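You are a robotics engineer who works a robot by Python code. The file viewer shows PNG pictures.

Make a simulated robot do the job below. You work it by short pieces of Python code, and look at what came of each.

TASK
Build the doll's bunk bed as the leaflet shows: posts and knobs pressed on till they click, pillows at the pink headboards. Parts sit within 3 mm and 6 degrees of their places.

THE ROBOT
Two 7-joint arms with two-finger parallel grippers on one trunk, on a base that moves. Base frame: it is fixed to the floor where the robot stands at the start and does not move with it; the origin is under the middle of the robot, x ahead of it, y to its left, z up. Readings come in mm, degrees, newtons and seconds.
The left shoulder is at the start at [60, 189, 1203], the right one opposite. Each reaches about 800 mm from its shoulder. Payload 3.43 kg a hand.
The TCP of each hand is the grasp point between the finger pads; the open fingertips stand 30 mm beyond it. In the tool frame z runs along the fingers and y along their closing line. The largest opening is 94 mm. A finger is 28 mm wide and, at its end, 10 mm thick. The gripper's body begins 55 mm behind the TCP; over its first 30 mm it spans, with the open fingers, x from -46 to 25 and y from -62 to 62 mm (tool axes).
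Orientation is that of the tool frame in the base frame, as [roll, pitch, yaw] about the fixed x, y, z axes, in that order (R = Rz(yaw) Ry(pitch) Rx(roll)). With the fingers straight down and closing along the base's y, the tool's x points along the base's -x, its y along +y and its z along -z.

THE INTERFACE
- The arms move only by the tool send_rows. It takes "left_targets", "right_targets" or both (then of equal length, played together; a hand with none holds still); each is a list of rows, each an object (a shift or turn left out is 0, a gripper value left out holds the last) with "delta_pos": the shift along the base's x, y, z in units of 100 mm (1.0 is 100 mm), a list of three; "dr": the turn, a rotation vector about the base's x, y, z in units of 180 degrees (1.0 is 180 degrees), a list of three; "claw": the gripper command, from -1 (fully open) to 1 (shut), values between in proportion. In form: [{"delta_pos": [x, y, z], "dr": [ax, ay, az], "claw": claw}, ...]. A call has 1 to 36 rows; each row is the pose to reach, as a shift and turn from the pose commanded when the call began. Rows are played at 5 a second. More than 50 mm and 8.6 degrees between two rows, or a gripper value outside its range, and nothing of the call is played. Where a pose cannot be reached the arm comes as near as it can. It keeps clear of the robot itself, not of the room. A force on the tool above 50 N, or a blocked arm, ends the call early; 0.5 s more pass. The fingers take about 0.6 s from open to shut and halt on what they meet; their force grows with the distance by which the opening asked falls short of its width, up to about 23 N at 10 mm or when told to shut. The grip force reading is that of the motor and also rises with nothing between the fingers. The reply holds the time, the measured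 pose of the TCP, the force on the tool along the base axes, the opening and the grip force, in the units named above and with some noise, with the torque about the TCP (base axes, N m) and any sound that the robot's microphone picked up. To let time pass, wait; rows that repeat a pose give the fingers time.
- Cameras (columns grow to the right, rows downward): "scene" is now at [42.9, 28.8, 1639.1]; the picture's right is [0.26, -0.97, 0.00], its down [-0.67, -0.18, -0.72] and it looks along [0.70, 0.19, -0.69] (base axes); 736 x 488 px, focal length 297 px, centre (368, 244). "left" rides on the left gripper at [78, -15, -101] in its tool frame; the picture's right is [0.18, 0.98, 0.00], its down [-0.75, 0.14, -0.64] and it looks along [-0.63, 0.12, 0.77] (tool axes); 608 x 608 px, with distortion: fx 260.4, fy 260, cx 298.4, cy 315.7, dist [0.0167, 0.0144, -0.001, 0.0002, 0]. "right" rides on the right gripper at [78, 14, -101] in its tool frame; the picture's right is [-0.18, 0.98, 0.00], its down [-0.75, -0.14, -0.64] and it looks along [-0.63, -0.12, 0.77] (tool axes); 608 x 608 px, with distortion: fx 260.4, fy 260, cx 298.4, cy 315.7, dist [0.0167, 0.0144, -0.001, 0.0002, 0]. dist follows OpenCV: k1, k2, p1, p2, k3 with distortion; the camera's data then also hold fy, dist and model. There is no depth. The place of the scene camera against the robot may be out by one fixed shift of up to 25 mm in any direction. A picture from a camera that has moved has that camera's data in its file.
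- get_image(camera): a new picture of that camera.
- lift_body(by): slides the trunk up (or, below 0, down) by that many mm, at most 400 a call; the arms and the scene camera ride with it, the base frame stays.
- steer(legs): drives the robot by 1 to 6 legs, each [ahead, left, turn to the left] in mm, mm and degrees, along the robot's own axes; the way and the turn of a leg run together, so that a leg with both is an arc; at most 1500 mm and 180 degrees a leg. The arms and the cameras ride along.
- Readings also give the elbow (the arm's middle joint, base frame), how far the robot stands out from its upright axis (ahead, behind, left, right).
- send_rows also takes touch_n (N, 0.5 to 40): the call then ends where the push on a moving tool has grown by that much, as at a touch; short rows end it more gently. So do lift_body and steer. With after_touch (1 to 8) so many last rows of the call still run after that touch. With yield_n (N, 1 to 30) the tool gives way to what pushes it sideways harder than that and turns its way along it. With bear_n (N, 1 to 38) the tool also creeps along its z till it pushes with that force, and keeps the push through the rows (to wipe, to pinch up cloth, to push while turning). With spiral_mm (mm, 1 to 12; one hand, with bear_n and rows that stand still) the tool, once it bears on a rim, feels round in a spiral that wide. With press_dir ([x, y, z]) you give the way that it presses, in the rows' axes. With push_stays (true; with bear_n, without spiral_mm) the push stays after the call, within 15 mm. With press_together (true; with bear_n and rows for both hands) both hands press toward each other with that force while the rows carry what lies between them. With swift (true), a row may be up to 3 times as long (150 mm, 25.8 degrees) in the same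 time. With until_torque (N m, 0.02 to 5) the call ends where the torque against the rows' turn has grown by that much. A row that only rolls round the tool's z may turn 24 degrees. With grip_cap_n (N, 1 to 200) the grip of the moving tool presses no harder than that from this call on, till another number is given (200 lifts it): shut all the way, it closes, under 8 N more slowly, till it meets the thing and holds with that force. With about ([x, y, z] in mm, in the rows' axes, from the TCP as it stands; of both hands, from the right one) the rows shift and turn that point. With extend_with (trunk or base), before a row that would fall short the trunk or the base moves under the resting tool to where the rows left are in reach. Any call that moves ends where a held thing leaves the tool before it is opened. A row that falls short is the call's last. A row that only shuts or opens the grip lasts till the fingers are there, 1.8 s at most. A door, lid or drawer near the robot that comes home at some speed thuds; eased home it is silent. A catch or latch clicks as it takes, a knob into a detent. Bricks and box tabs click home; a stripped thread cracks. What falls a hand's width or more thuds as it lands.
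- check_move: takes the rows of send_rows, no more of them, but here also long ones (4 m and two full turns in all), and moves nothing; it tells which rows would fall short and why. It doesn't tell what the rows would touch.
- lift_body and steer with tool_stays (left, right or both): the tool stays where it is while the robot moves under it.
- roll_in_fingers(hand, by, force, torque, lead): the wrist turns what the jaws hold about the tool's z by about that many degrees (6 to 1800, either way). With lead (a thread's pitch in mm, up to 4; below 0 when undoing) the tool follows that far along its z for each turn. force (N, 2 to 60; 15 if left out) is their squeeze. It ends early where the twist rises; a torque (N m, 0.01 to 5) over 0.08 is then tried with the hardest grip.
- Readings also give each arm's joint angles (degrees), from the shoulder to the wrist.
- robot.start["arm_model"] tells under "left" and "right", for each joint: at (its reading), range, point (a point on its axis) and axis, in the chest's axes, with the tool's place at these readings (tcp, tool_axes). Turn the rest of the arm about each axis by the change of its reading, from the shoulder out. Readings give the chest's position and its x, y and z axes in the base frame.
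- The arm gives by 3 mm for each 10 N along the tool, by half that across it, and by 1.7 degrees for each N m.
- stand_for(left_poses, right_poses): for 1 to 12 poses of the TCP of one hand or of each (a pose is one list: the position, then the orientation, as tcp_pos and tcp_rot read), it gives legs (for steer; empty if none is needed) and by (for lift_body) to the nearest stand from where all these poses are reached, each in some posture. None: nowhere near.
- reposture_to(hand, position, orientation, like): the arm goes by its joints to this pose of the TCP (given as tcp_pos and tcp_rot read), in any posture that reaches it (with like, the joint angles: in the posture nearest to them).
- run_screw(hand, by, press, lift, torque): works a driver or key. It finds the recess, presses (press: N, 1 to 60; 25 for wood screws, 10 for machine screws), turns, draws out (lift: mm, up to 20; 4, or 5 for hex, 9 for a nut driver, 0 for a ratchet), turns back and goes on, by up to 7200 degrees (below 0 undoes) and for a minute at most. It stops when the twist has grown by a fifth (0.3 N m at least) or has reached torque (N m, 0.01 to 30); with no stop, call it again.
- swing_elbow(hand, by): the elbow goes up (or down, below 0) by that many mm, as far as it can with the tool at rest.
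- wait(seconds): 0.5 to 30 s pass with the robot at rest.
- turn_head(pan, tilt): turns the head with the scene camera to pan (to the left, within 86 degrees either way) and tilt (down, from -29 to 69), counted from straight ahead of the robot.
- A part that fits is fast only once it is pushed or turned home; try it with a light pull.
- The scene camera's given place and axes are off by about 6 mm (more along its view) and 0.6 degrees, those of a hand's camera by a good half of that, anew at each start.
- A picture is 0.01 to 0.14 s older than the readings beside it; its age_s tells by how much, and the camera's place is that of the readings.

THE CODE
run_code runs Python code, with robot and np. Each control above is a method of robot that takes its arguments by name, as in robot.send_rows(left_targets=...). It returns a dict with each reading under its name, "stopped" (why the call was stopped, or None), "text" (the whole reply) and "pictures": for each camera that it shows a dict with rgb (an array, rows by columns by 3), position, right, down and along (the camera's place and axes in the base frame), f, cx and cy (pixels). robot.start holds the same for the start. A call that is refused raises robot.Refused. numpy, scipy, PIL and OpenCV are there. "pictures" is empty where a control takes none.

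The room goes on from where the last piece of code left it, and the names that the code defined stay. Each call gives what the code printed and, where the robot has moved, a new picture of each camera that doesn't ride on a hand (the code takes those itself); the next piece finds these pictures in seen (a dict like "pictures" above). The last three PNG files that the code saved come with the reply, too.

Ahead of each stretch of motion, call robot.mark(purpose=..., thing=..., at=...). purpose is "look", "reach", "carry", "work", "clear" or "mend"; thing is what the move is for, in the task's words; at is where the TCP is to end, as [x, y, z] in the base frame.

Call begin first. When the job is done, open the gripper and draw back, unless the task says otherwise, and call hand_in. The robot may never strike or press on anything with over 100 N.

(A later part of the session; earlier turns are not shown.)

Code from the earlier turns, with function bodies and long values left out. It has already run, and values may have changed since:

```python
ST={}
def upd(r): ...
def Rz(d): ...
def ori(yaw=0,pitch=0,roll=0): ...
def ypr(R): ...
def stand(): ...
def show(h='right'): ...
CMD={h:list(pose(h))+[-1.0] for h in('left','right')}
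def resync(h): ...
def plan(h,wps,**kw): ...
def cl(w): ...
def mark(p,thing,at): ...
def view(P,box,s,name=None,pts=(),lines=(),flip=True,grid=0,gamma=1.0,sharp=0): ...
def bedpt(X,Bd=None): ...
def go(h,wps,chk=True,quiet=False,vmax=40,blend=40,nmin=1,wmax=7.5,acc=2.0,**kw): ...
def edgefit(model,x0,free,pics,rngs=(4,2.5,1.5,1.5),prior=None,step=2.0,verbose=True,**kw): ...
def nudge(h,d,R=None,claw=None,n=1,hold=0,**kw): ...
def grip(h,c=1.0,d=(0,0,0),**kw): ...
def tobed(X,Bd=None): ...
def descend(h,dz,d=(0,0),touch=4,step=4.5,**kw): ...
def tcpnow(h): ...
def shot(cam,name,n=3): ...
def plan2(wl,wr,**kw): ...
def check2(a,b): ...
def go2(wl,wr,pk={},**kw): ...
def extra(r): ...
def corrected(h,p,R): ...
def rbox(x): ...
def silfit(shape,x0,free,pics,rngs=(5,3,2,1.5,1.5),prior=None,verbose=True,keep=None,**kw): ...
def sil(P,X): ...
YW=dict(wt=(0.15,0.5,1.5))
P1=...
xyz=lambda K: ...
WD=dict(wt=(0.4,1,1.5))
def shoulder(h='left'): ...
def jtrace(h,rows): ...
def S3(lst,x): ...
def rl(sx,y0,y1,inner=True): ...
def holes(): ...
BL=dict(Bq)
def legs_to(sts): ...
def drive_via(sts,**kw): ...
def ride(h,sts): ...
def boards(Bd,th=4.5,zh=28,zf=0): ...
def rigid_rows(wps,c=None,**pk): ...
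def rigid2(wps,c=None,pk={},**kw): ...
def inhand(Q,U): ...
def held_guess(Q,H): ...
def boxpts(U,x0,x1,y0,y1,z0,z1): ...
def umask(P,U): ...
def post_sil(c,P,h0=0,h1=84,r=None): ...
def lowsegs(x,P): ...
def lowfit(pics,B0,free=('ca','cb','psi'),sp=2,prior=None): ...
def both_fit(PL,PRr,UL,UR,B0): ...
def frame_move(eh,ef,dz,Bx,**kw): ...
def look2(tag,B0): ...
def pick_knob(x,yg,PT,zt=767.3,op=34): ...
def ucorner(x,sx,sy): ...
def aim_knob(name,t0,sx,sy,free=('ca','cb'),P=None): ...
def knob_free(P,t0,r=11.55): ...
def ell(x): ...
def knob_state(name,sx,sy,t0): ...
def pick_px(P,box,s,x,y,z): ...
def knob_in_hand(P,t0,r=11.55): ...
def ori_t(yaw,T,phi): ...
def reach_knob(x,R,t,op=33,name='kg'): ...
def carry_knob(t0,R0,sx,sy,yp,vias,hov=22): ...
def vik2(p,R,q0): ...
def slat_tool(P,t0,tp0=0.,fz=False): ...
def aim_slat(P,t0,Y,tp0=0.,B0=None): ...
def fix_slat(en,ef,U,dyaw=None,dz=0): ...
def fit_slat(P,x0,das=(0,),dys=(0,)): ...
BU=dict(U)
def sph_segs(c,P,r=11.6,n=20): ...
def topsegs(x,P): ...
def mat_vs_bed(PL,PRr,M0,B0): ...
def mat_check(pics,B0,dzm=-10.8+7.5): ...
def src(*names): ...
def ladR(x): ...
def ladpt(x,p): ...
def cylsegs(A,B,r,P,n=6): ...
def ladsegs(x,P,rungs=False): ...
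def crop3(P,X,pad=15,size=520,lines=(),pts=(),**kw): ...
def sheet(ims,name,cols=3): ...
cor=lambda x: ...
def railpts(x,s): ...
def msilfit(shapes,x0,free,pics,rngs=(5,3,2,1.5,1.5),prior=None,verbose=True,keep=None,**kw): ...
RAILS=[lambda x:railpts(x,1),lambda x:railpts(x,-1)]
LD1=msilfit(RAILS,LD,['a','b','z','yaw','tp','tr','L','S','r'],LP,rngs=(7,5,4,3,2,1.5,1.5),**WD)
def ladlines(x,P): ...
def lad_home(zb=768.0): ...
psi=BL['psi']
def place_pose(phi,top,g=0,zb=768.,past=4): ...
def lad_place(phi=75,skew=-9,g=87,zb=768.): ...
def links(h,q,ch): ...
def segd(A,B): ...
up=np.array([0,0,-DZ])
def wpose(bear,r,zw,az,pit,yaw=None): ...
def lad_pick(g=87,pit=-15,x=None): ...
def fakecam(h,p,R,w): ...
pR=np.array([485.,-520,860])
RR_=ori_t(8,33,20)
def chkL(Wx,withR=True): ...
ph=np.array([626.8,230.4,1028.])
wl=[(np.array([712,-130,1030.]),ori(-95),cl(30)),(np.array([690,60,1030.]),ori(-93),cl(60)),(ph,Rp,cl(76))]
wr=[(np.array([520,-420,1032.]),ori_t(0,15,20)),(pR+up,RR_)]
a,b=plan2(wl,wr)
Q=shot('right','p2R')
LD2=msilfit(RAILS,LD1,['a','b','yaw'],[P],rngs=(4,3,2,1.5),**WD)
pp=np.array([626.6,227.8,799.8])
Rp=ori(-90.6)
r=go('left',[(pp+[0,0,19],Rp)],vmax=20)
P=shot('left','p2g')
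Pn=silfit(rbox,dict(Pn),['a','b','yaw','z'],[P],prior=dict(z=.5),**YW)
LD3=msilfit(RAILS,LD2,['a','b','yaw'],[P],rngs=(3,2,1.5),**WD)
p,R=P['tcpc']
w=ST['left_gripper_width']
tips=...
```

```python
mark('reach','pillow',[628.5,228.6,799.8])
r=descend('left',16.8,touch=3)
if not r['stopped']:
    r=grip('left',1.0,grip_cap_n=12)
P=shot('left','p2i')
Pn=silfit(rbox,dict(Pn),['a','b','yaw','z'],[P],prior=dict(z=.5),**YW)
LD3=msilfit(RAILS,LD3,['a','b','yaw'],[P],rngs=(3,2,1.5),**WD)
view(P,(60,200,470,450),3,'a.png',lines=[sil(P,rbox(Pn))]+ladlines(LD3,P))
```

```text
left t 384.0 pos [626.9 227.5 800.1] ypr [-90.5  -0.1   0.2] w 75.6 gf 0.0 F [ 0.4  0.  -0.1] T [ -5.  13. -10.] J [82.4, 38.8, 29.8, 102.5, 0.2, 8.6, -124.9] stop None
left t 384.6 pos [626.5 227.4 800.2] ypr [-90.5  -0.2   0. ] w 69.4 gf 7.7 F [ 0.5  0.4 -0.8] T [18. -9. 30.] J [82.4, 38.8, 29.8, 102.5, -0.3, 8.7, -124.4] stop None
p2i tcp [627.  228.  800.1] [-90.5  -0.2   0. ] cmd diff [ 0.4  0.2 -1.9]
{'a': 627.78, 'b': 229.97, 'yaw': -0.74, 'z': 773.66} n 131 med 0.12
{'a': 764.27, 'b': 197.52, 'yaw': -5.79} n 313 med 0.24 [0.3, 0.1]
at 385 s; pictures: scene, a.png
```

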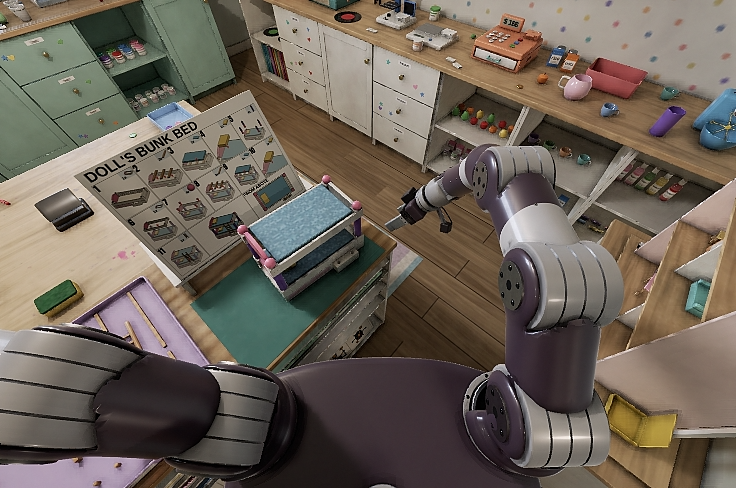

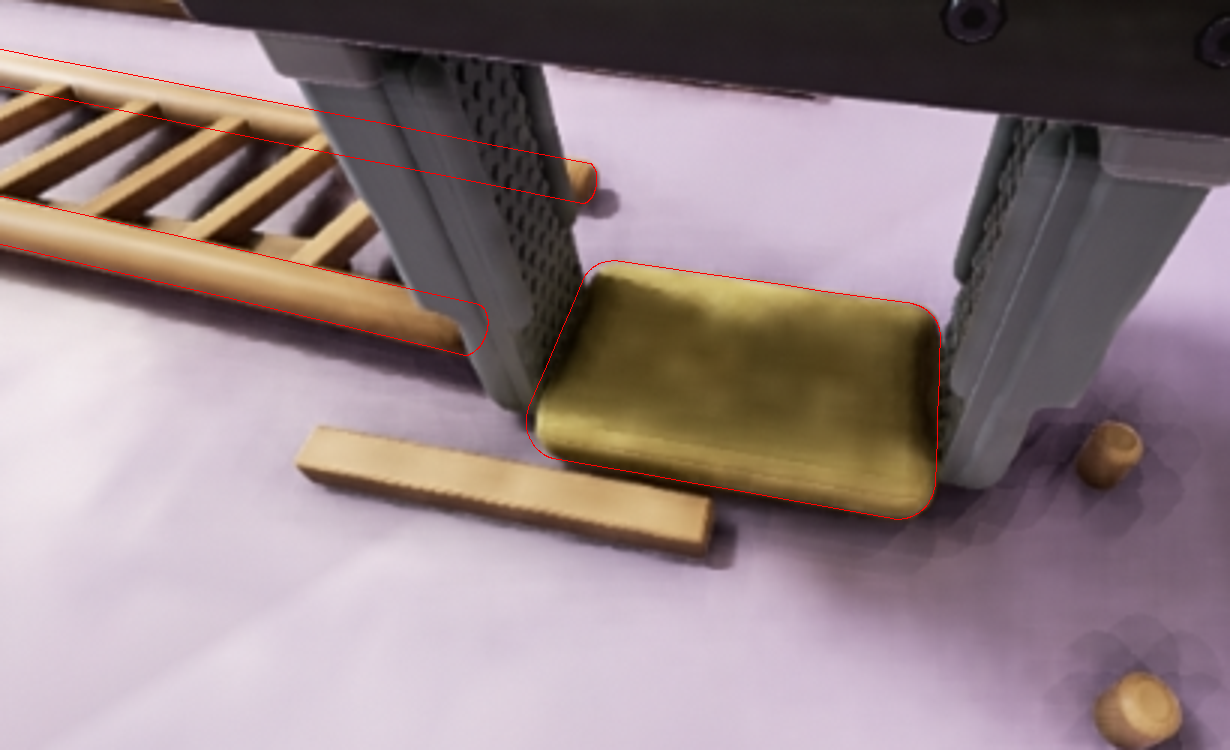

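```python
Pn=silfit(rbox,dict(Pn,z=771.2),['a','b','yaw'],[P],**YW)
p,R=P['tcpc']; relp=R.T@(xyz(Pn)-p); print('in hand',relp)
Rq=ori(psi-90); pc=bedpt([0,85,944.5],BU); pq=pc-Rq@relp; print(pq)
p0=CMD['left'][0]
wps=[(p0+[0,0,45],None),(np.array([668,140,935.]),ori(-92)),(np.array([690,10,1018.]),ori(-94)),(np.array([668,-130,1026.]),ori(-96)),(np.array([pq[0],pq[1],1026.]),Rq),(pq+[0,0,20],Rq)]
rows=plan('left',wps,blend=22); Q=jtrace('left',rows)
print(np.array([np.r_[tobed(r[0],BU)] for r in rows]).round())
mark('carry','pillow',pq)
r=go('left',wps,blend=22)
P=shot('left','p2a')
view(P,(0,0,608,608),1.8,'a.png')
```

```text
{'a': 627.33, 'b': 228.7, 'yaw': -1.04} n 138 med 0.51
in hand [ 0.6  0.3 28.9]
[ 648.5 -212.6  973.4]
J6 11.0 47.0 J5 0.0 J7 -125.0 -57.0 J1 8.0 82.0 err 0.0 n 17
[[ -76.  519.  815.]
 [ -74.  515.  846.]
 [ -60.  494.  874.]
 [ -45.  470.  899.]
 [ -30.  446.  924.]
 [ -19.  419.  947.]
 [ -10.  388.  967.]
 [  -1.  358.  987.]
 [   9.  327. 1007.]
 [  13.  292. 1019.]
 [  12.  255. 1021.]
 [  10.  217. 1023.]
 [   9.  180. 1025.]
 [   6.  142. 1026.]
 [   2.  105. 1026.]
 [  -0.   84. 1007.]
 [  -0.   84.  993.]]
left t 388.3 pos [ 648.1 -211.7  992.3] ypr [-96.8   0.1  -0.1] w 69.4 gf 10.9 F [-0.2 -0.4  0.3] T [ 13.   5. -20.] J [8.3, 21.2, 15.1, 100.8, 0.1, 42.8, -56.9] stop None
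p2a tcp [ 648.6 -211.9  992.7] [-96.8   0.   -0. ] cmd diff [ 0.   0.7 -0.7]
at 388 s; pictures: scene, a.png
```

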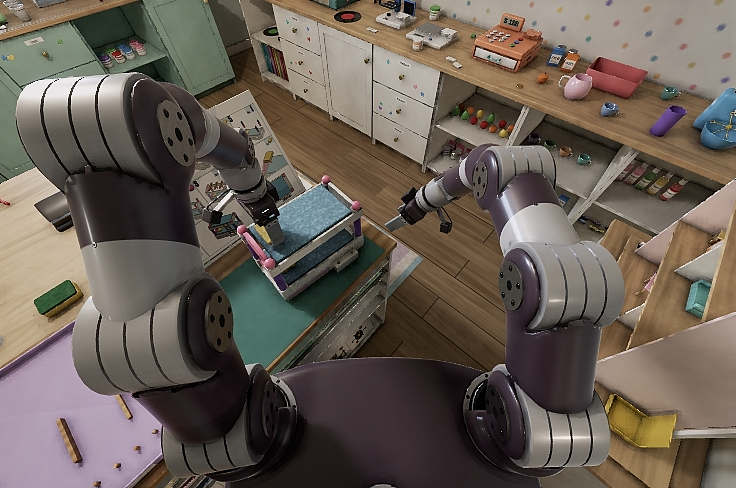

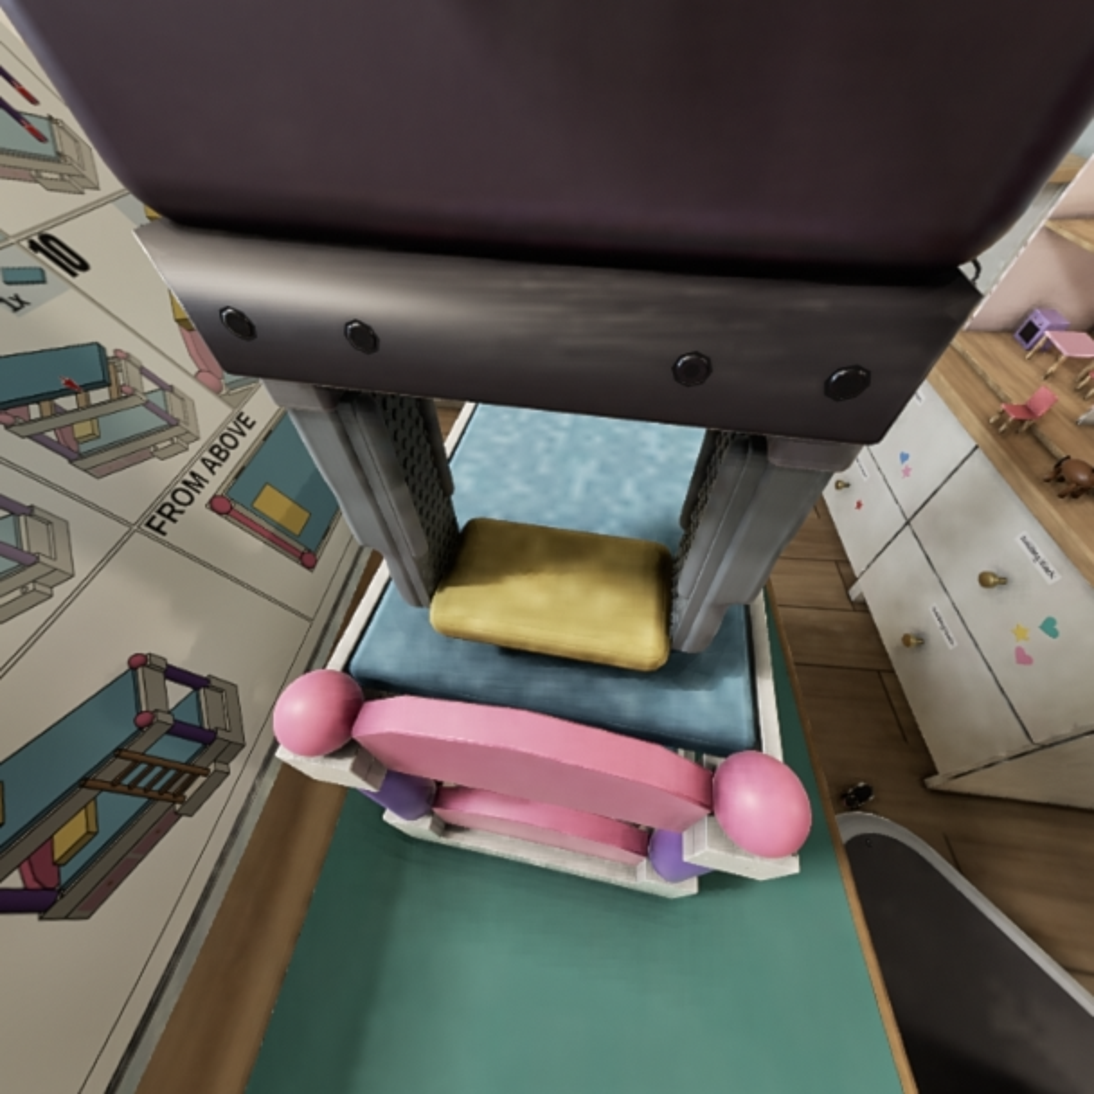

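```python
def headsegs(x,P):
    S=[]
    for sx in(-1,1):
        S+=sph_segs(bedpt([sx*63,128,x['zt']+x['dz']+11],x),P,r=11.7)
    S+=S3(rl(-1,30,105)+rl(1,30,105),x)
    return S
def headfit(P,B0,free=('ca','cb','psi','dz'),prior=None):
    return edgefit(lambda x,i:headsegs(x,P),B0,list(free),[P],rngs=(3,2,1.3,1.2),step=1.5,prior=prior)
Bq=headfit(P,BU); Bq2=headfit(P,BU,('ca','cb','psi'))
p,R=P['tcpc']; c=p+R@relp
Pq=silfit(rbox,dict(Pn,a=c[0],b=c[1],z=c[2],yaw=psi),['a','b','yaw'],[P],rngs=(3,2,1.5),**YW)
print('pred',c,'rel',R.T@(xyz(Pq)-p))
for B_ in(Bq,Bq2,BU): print(tobed(xyz(Pq),B_),Pq['yaw']-B_['psi'])
view(P,(130,260,480,520),3.4,'a.png',lines=[sil(P,rbox(Pq))]+[np.array(s) for s in headsegs(Bq,P)])
```

```text
{'ca': 638.29, 'cb': -295.38, 'psi': -7.15, 'dz': 115.64} n 149 med 0.3
{'ca': 638.3, 'cb': -295.37, 'psi': -7.16} n 148 med 0.31
{'a': 648.87, 'b': -211.28, 'yaw': -7.29} n 128 med 0.36
pred [ 648.9 -211.4  963.8] rel [ 0.7  0.3 28.9]
[  0.   84.8 963.8] -0.13235661691023726
[  0.   84.8 963.8] -0.1300779604409703
[ -0.2  85.7 963.8] -0.25553570050243835
at 388 s; pictures: a.png
```

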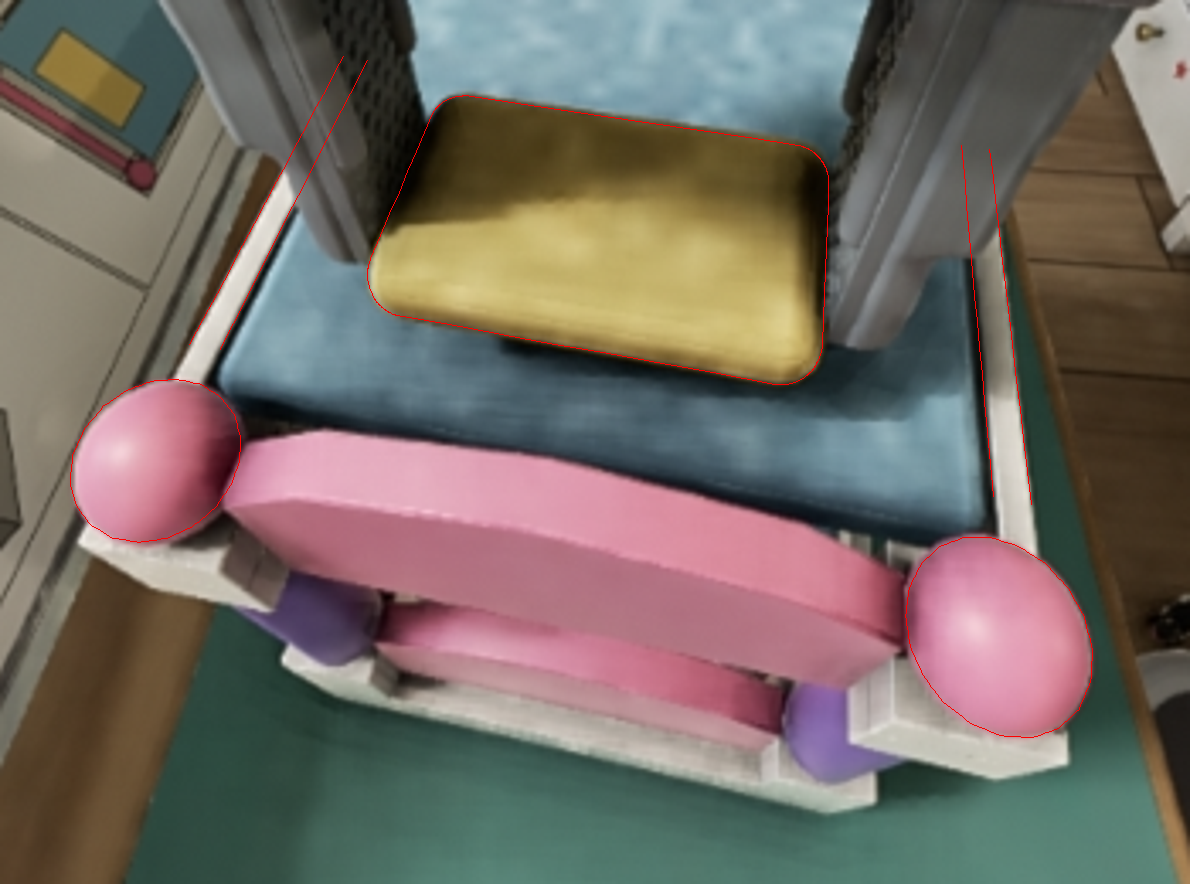

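```python
mark('carry','pillow',pq)
r=descend('left',20.5,touch=2,step=3.5)
def pil_err(name,z=None):
    global Pq,Bq,P
    P=shot('left',name); p,R=P['tcpc']; c=p+R@relp
    Bq=headfit(P,Bq)
    Pq=silfit(rbox,dict(Pq,z=c[2]) if z is None else dict(Pq,z=z+Bq['dz']-115.65),['a','b','yaw'],[P],rngs=(3,2,1.5),**YW)
    print('pillow in bed frame',tobed(xyz(Pq),Bq),round(Pq['yaw']-Bq['psi'],2),'rel',R.T@(xyz(Pq)-p))
    view(P,(130,220,480,520),3.4,'a.png',lines=[sil(P,rbox(Pq))]+[np.array(s) for s in headsegs(Bq,P)])
pil_err('p2b')
```

```text
left t 390.3 pos [ 648.4 -213.7  974.8] ypr [-96.8   0.   -0.1] w 69.4 gf 11.3 F [ 0.4 -0.6  0.7] T [-49. -32. -40.] J [8.5, 22.9, 16.4, 100.5, 0.0, 40.0, -57.1] stop stopped in row 6 (left hand): the force on the tool changed by as much as was asked; the commanded pose now lies on the row's line, as far along as the tool got
  >> stopped in row 6 (left hand): the force on the tool changed by as much as was asked; the commanded pose now lies on the row's line, as far along as the tool got
p2b tcp [ 649.6 -213.2  974.7] [-96.8   0.    0. ] cmd diff [ 1.3  0.5 -0.1]
{'ca': 637.97, 'cb': -296.56, 'psi': -7.06, 'dz': 115.76} n 131 med 0.34
{'a': 649.95, 'b': -212.78, 'yaw': -7.03} n 132 med 0.28
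pillow in bed frame [  1.6  84.6 945.8] 0.03 rel [ 0.5  0.3 28.9]
at 390 s; pictures: scene, a.png
```

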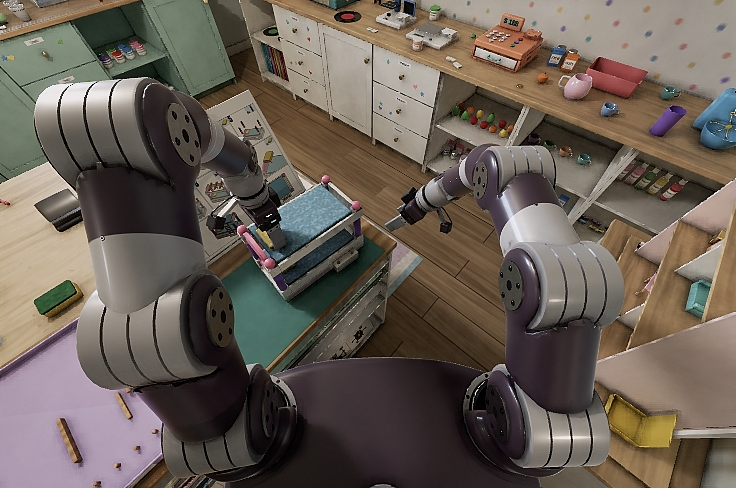

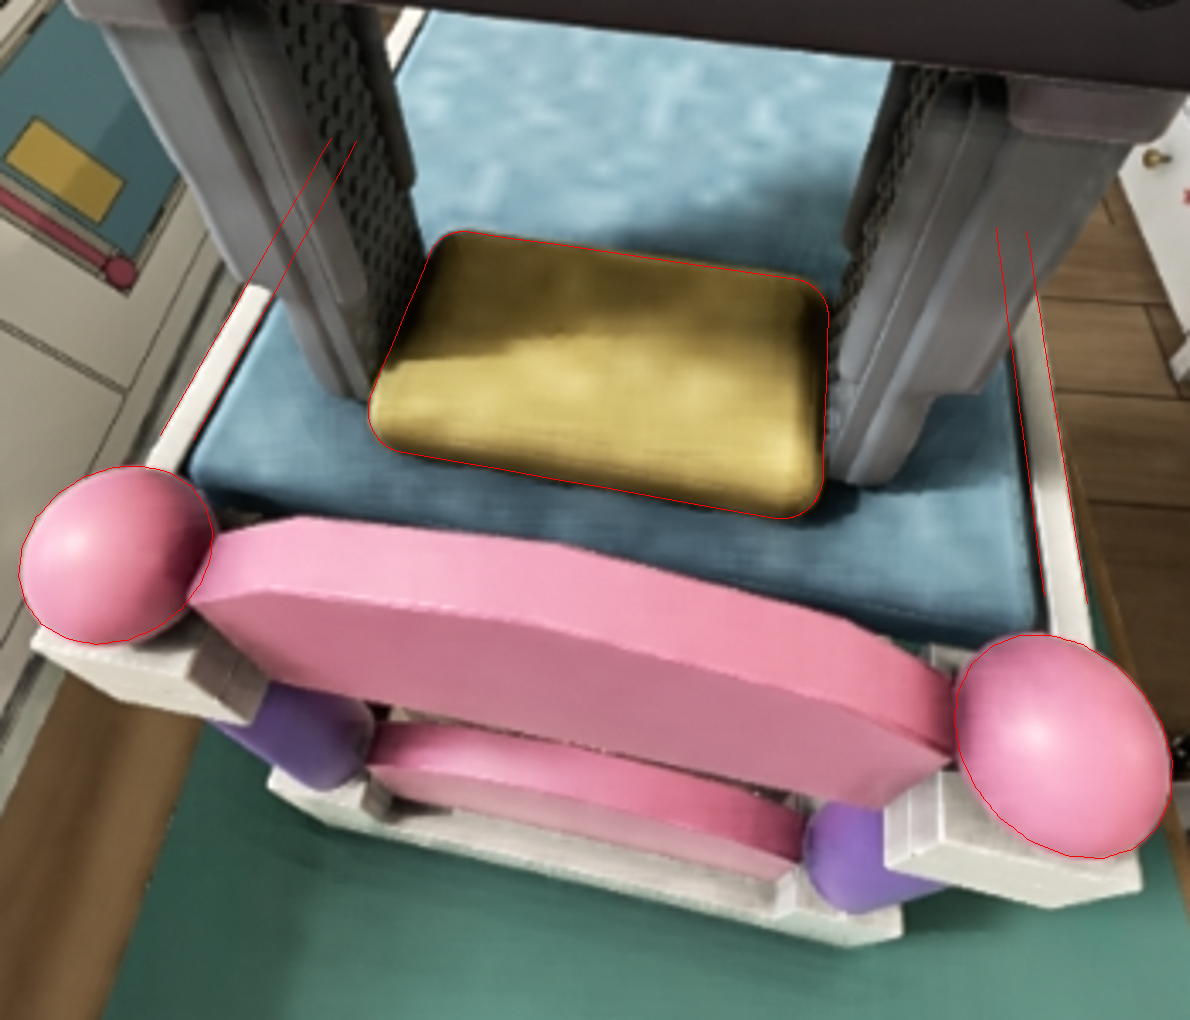

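```python
d=Rz(psi)@np.array([-1.4,0.3,0.0])
r=nudge('left',d)
pil_err('p2c')
```

```text
left t 390.7 pos [ 649.3 -213.5  975.3] ypr [-96.8   0.1   0. ] w 69.4 gf 11.0 F [ 1.8 -0.7  2. ] T [ -8. -40. -30.] J [8.4, 22.8, 16.5, 100.7, 0.0, 39.8, -56.9] stop None
p2c tcp [ 649.4 -213.   975.1] [-96.8   0.1   0. ] cmd diff [2.4 0.2 0.3]
{'ca': 638.07, 'cb': -296.41, 'psi': -7.0, 'dz': 116.35} n 128 med 0.28
{'a': 649.71, 'b': -212.57, 'yaw': -7.01} n 132 med 0.33
pillow in bed frame [  1.3  84.6 946.2] -0.01 rel [ 0.5  0.3 28.9]
at 391 s; pictures: scene, a.png
```

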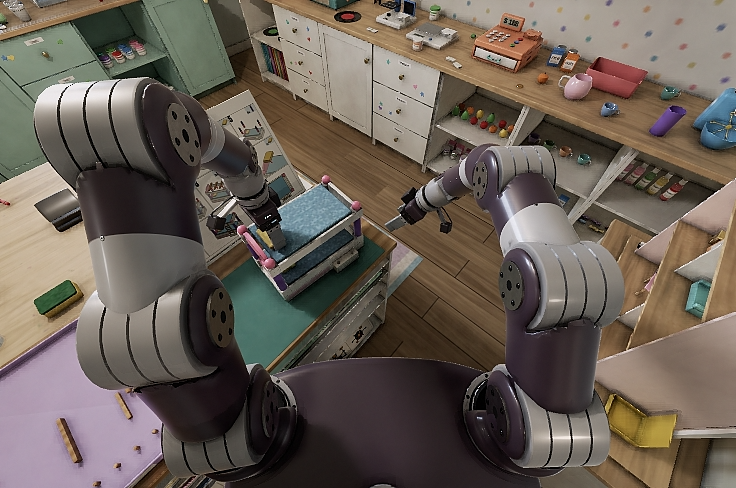

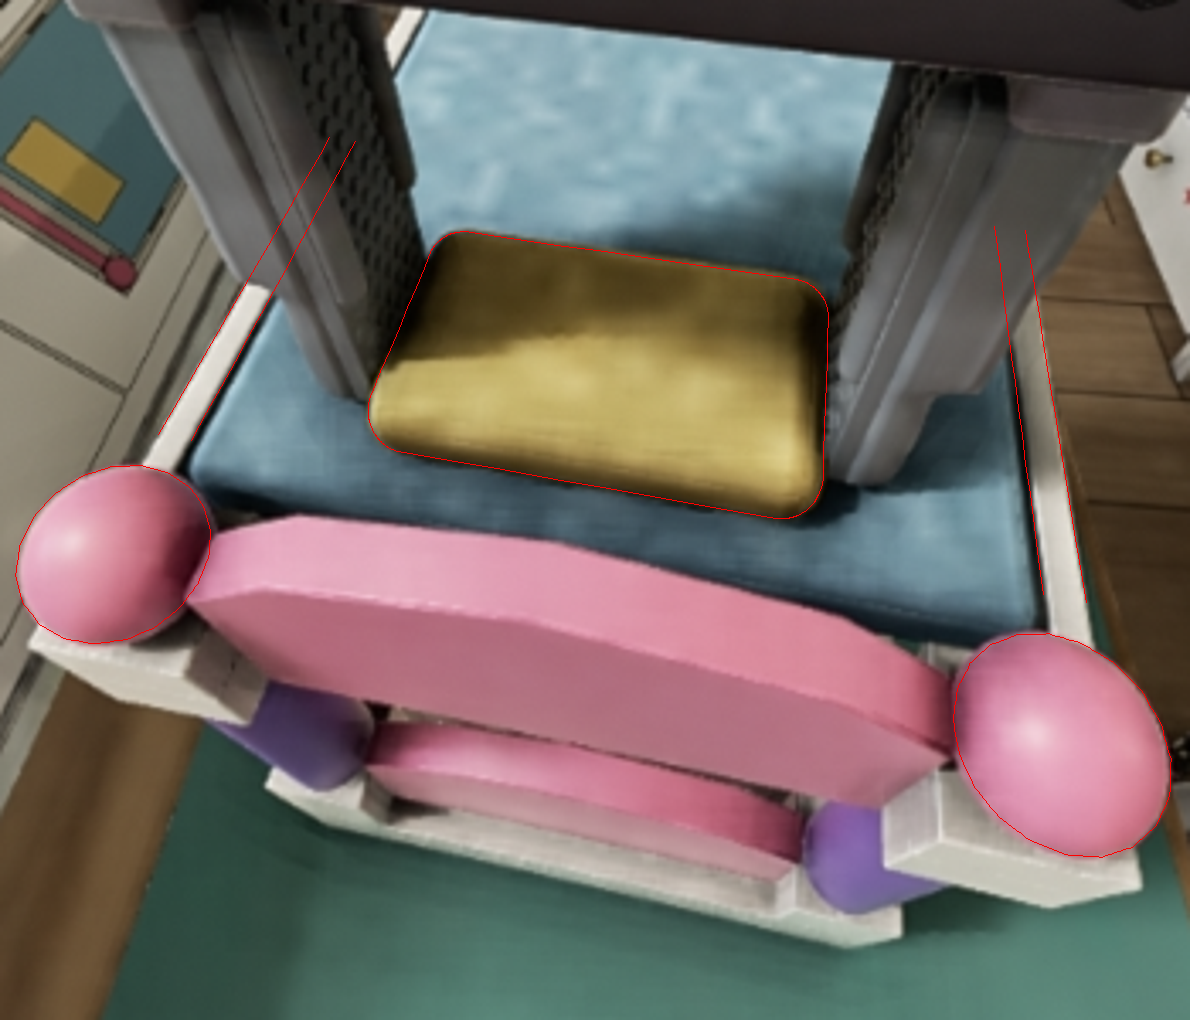

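```python
mark('clear','pillow',CMD['left'][0]+[0,0,50])
r=grip('left',cl(79),grip_cap_n=200)
pil_err('p2d',z=945.6)
```

```text
left t 391.3 pos [ 648.1 -211.7  974.9] ypr [-96.8  -0.    0. ] w 79.3 gf 0.1 F [ 0.2  0.6 -0.8] T [17. 36. 10.] J [8.4, 22.7, 16.6, 100.9, 0.0, 39.6, -57.0] stop None
p2d tcp [ 648.4 -211.4  974.3] [-96.8   0.    0. ] cmd diff [ 1.4  1.8 -0.5]
{'ca': 638.22, 'cb': -295.84, 'psi': -7.05, 'dz': 116.61} n 117 med 0.34
{'a': 649.37, 'b': -212.03, 'yaw': -7.02} n 163 med 0.37
pillow in bed frame [  0.8  84.5 946.6] 0.03 rel [-0.5  1.  27.7]
at 391 s; pictures: scene, a.png
```

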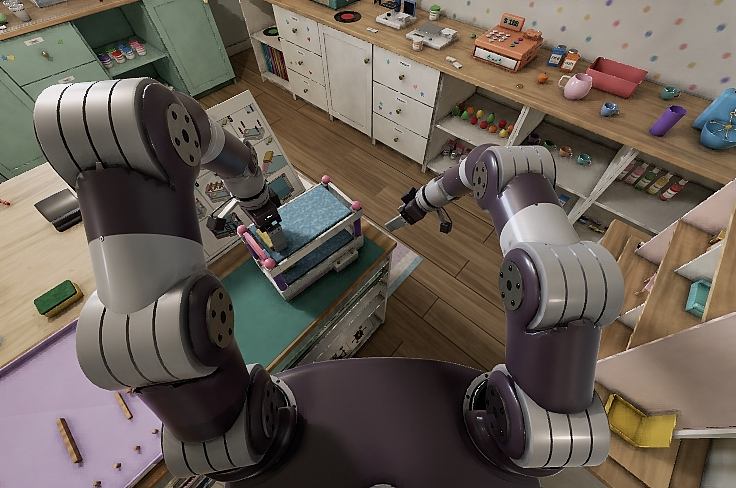

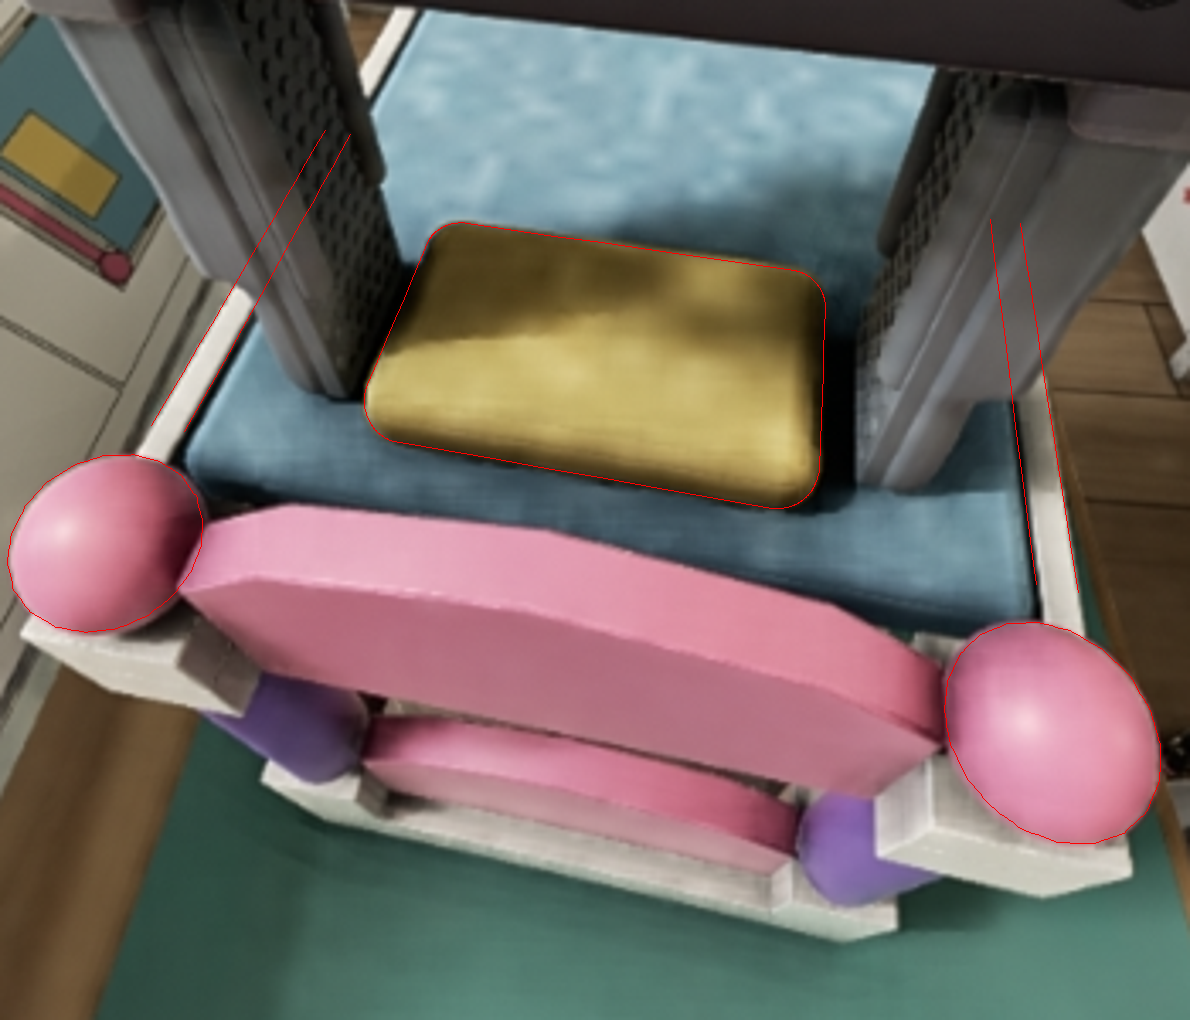

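```python
LDm=dict(LD1,yaw=-5.7,a=764.6,b=197.7)
pk,Rk=lad_pick(g=87,pit=-10,x=LDm); print(pk)
p0=CMD['left'][0]
wps=[(np.array([p0[0]+1,p0[1]+1,1026.]),None),(np.array([680,-110,1028.]),ori(-78)),(np.array([725,40,990.]),ori(-42,-2),cl(74)),(pk+[2,-6,95],ori(-8,-9),cl(72)),(pk+[2,0,42],Rk,cl(72))]
rows=plan('left',wps,blend=20); Q=jtrace('left',rows)
print(np.array([np.r_[r[0],tobed(r[0],BU)[:2],ypr(r[1])[:2]] for r in rows]).round())
mark('reach','ladder',pk)
r=go('left',wps,blend=20)
P=shot('left','ldh')
LD4=msilfit(RAILS,LDm,['a','b','yaw','z','tr'],[P],rngs=(4,3,2,1.5),prior=dict(z=.5,tr=.7),**WD)
rung=lambda x:[[ladpt(x,[u,-20,3]),ladpt(x,[u,20,3])] for u in(-50,-25,0,25,50)]
view(P,(100,180,520,608),2.6,'a.png',lines=ladlines(LD4,P)+rung(LD4))
```

```text
[766.6 197.5 798.5]
J6 42.0 49.0 J5 6.0 J7 -57.0 -21.0 J1 8.0 67.0 err 0.0 n 17
[[ 647. -213.  988.   -2.   84.  -97.   -0.]
 [ 649. -209. 1019.   -0.   88.  -96.   -0.]
 [ 660. -175. 1027.    6.  123.  -90.   -0.]
 [ 671. -140. 1027.   13.  160.  -83.   -0.]
 [ 682. -105. 1026.   19.  196.  -77.   -0.]
 [ 691.  -75. 1019.   24.  226.  -70.   -0.]
 [ 699.  -46. 1012.   30.  256.  -63.   -1.]
 [ 708.  -16. 1004.   35.  286.  -56.   -1.]
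 [ 717.   13.  997.   40.  317.  -48.   -2.]
 [ 726.   43.  987.   45.  347.  -41.   -2.]
 [ 735.   73.  969.   50.  378.  -35.   -4.]
 [ 743.  104.  949.   55.  410.  -28.   -5.]
 [ 752.  135.  930.   60.  442.  -21.   -6.]
 [ 761.  165.  910.   65.  473.  -14.   -8.]
 [ 768.  191.  885.   69.  500.   -8.   -9.]
 [ 769.  196.  854.   69.  505.   -6.  -10.]
 [ 769.  197.  840.   69.  506.   -6.  -10.]]
left t 395.1 pos [770.6 199.4 839.3] ypr [ -5.9 -10.2   0. ] w 72.4 gf 0.1 F [-0.1 -0.  -0.5] T [-14.  18. -10.] J [67.2, 54.2, 15.2, 72.8, -5.8, 47.0, -20.5] stop None
ldh tcp [770.3 199.1 838.8] [ -5.9 -10.2   0. ] cmd diff [ 1.7  1.6 -1.7]
{'a': 764.75, 'b': 198.39, 'yaw': -5.69, 'z': 774.26, 'tr': 9.56} n 747 med 0.13 [0.1, 0.1]
at 395 s; pictures: scene, a.png
```

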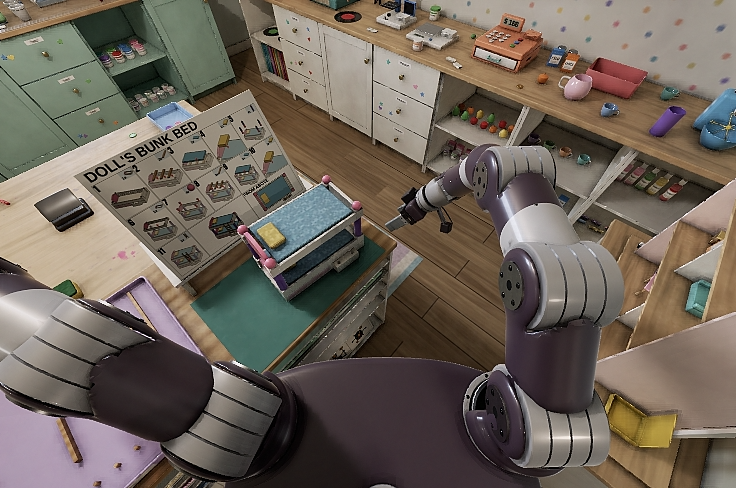

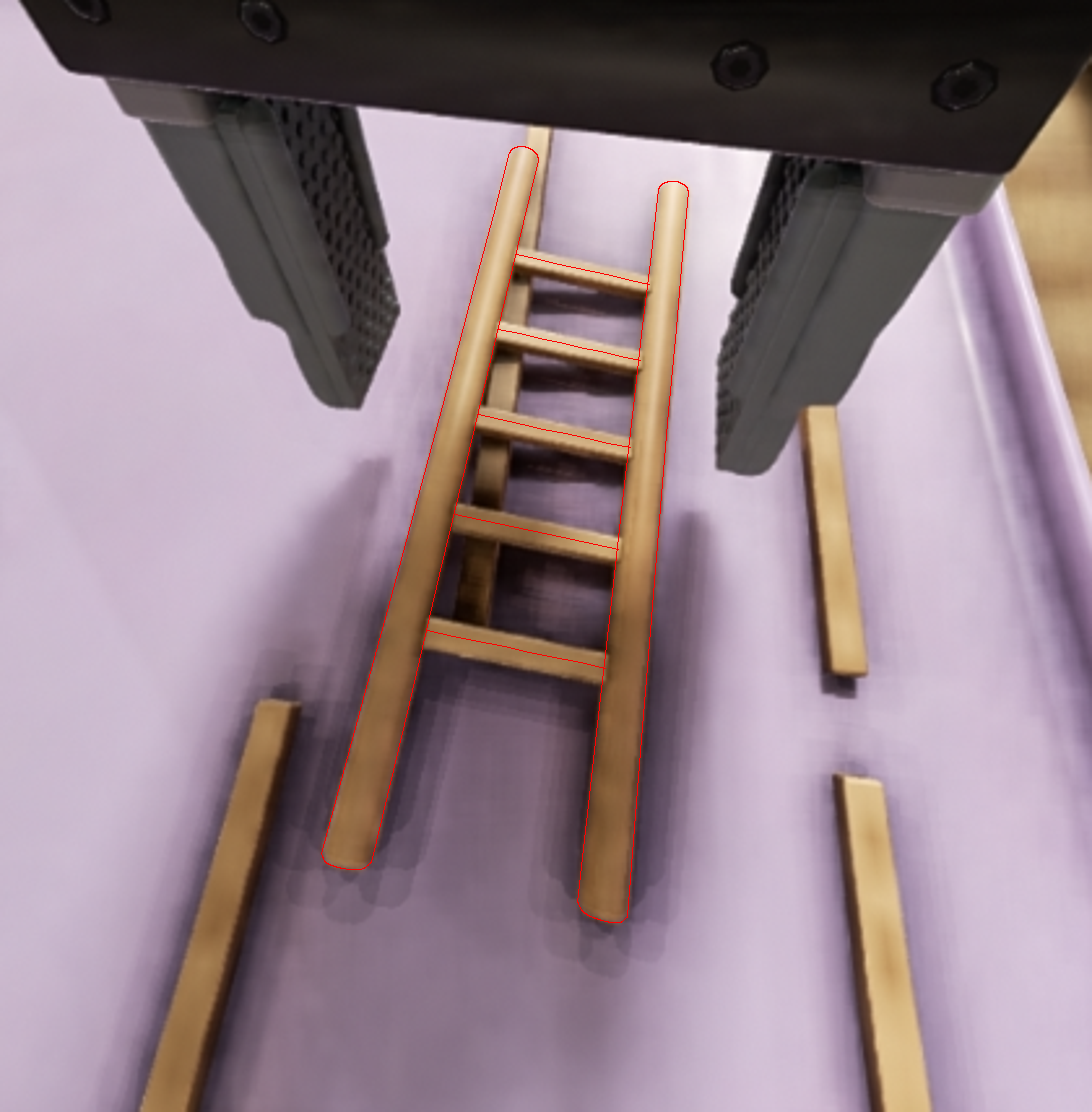

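```python
pk,Rk=lad_pick(g=87,pit=-10,x=dict(LD4,z=773.9,tr=9.3)); print(pk)
pc,Rc=corrected('left',pk+[0,0,10],Rk)
mark('reach','ladder',pk)
r=go('left',[(pc,Rc)],vmax=16)
e=tcpnow('left')[0]-pk; print(e)
r=descend('left',e[2]+0.8,d=-e[:2]*.6,touch=2.5,step=3)
P=shot('left','ldg')
LD5=msilfit(RAILS,LD4,['a','b','yaw','z','tr'],[P],rngs=(3,2,1.5),prior=dict(z=1,tr=1),**WD)
p,R=P['tcpc']; print([ (R.T@(ladpt(LD5,[u,s*25,0])-p)).round(1) for s in(1,-1) for u in(-17,11)])
view(P,(100,180,520,608),2.6,'a.png',lines=ladlines(LD5,P))
```

```text
[766.8 198.2 798.5]
left t 395.9 pos [767.  200.3 808. ] ypr [ -5.9 -10.2   0. ] w 72.4 gf 0.0 F [-0.1  0.9 -0.3] T [31. -4. 10.] J [67.4, 57.8, 16.2, 71.1, -6.2, 44.3, -20.3] stop None
[0.6 1.9 9.3]
left t 397.1 pos [765.9 197.  799.6] ypr [ -5.9 -10.1   0.1] w 72.4 gf 0.0 F [ 0.   0.5 -0.1] T [  4.  31. -10.] J [67.0, 58.8, 16.6, 70.6, -6.2, 43.2, -19.8] stop None
ldg tcp [766.5 197.  799.3] [ -5.9 -10.1   0.1] cmd diff [ 1.8  1.5 -0.7]
{'a': 764.09, 'b': 198.6, 'yaw': -5.63, 'z': 774.22, 'tr': 9.44} n 595 med 0.23 [0.2, 0.1]
[array([15.7, 25.9, 24. ]), array([-11.9,  26.1,  19.3]), array([ 14.1, -23.4,  32. ]), array([-13.5, -23.3,  27.3])]
at 397 s; pictures: scene, a.png
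```

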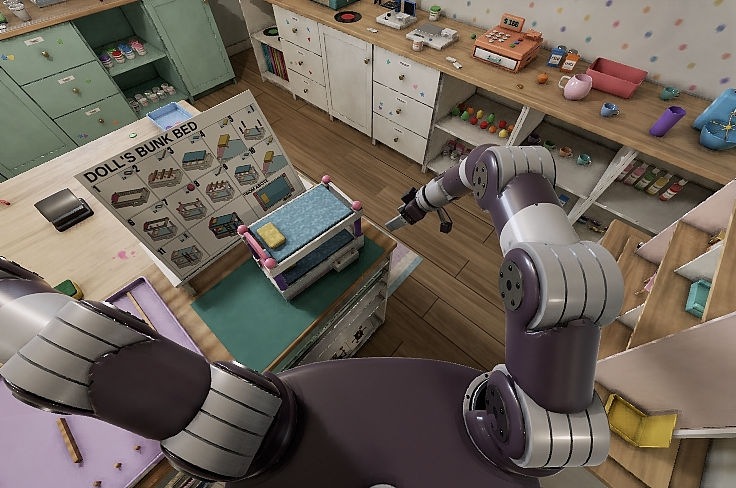

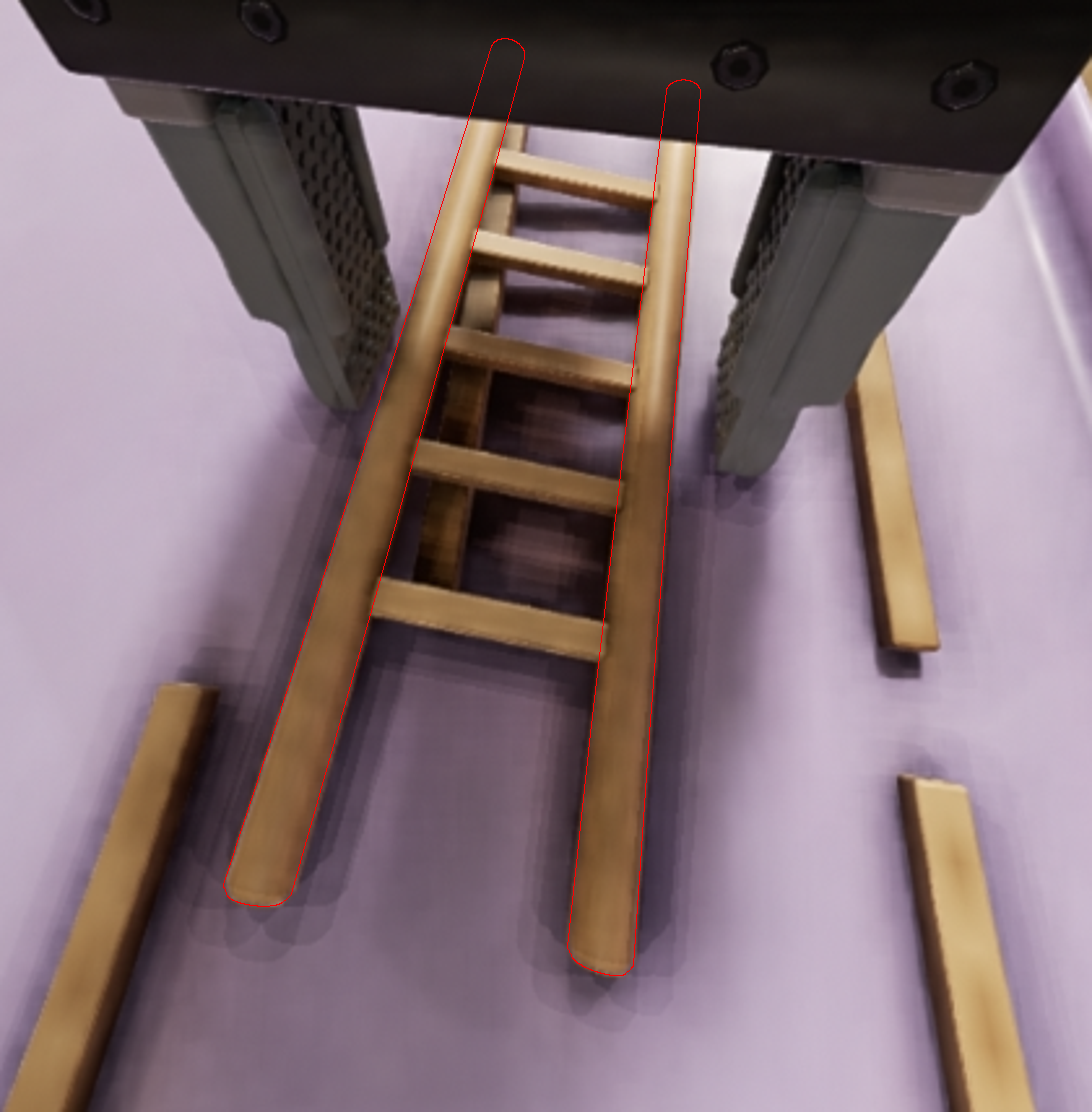

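```python
r=descend('left',4.0,d=(0.3,0.8),touch=2,step=1.4)
P=shot('left','ldi')
LD5=msilfit(RAILS,LD5,['a','b','yaw','z','tr'],[P],rngs=(3,2,1.5),prior=dict(z=1,tr=1),**WD)
p,R=P['tcpc']; print([ (R.T@(ladpt(LD5,[u,s*25,0])-p)).round(1) for s in(1,-1) for u in(-17,11)])
```

```text
left t 398.1 pos [766.  196.9 797.9] ypr [ -6.1 -10.1  -0. ] w 72.3 gf 0.1 F [-1.  -0.3  0.9] T [-81.  17.  30.] J [67.0, 59.0, 16.6, 70.4, -6.2, 43.3, -19.9] stop stopped in row 3 (left hand): the force on the tool changed by as much as was asked; the commanded pose now lies on the row's line, as far along as the tool got
  >> stopped in row 3 (left hand): the force on the tool changed by as much as was asked; the commanded pose now lies on the row's line, as far along as the tool got
ldi tcp [766.6 196.5 797.7] [ -6.  -10.2  -0. ] cmd diff [ 0.7 -0.4 -0.2]
{'a': 763.89, 'b': 198.28, 'yaw': -5.71, 'z': 773.92, 'tr': 9.29} n 583 med 0.17 [0.2, 0.1]
[array([16.3, 26. , 22.9]), array([-11.3,  26.2,  18.1]), array([ 14.6, -23.3,  30.8]), array([-13. , -23.1,  26. ])]
at 398 s; pictures: scene
```

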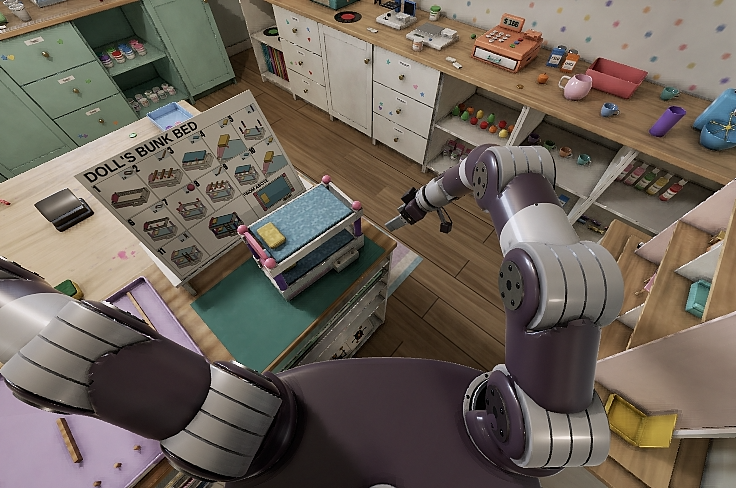

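```python
r=grip('left',1.0,grip_cap_n=22)
P=shot('left','ldj')
LD6=msilfit(RAILS,LD5,['a','b','yaw','z','tr','tp'],[P],rngs=(4,3,2,1.5),prior=dict(z=2,tr=3,tp=1),**WD)
p,R=P['tcpc']; print([ (R.T@(ladpt(LD6,[u,s*25,0])-p)).round(1) for s in(1,-1) for u in(-17,11)])
view(P,(100,180,520,608),2.6,'a.png',lines=ladlines(LD6,P))
```

```text
left t 399.0 pos [766.3 197.3 797.9] ypr [ -5.4 -10.2   0.1] w 58.0 gf 23.0 F [ 0.1 -0.4  0.8] T [-17. -36.  30.] J [67.1, 59.1, 16.5, 70.3, -6.1, 43.4, -19.5] stop None
ldj tcp [766.5 197.4 797.9] [ -5.4 -10.2   0.1] cmd diff [ 0.5  0.5 -0. ]
{'a': 763.44, 'b': 197.96, 'yaw': -4.97, 'z': 774.69, 'tr': 8.04, 'tp': -0.14} n 518 med 0.27 [0.3, 0.3]
[array([16.4, 24.9, 23.1]), array([-11.1,  25.1,  18. ]), array([ 14.8, -24.7,  29.8]), array([-12.7, -24.4,  24.8])]
at 399 s; pictures: scene, a.png
```

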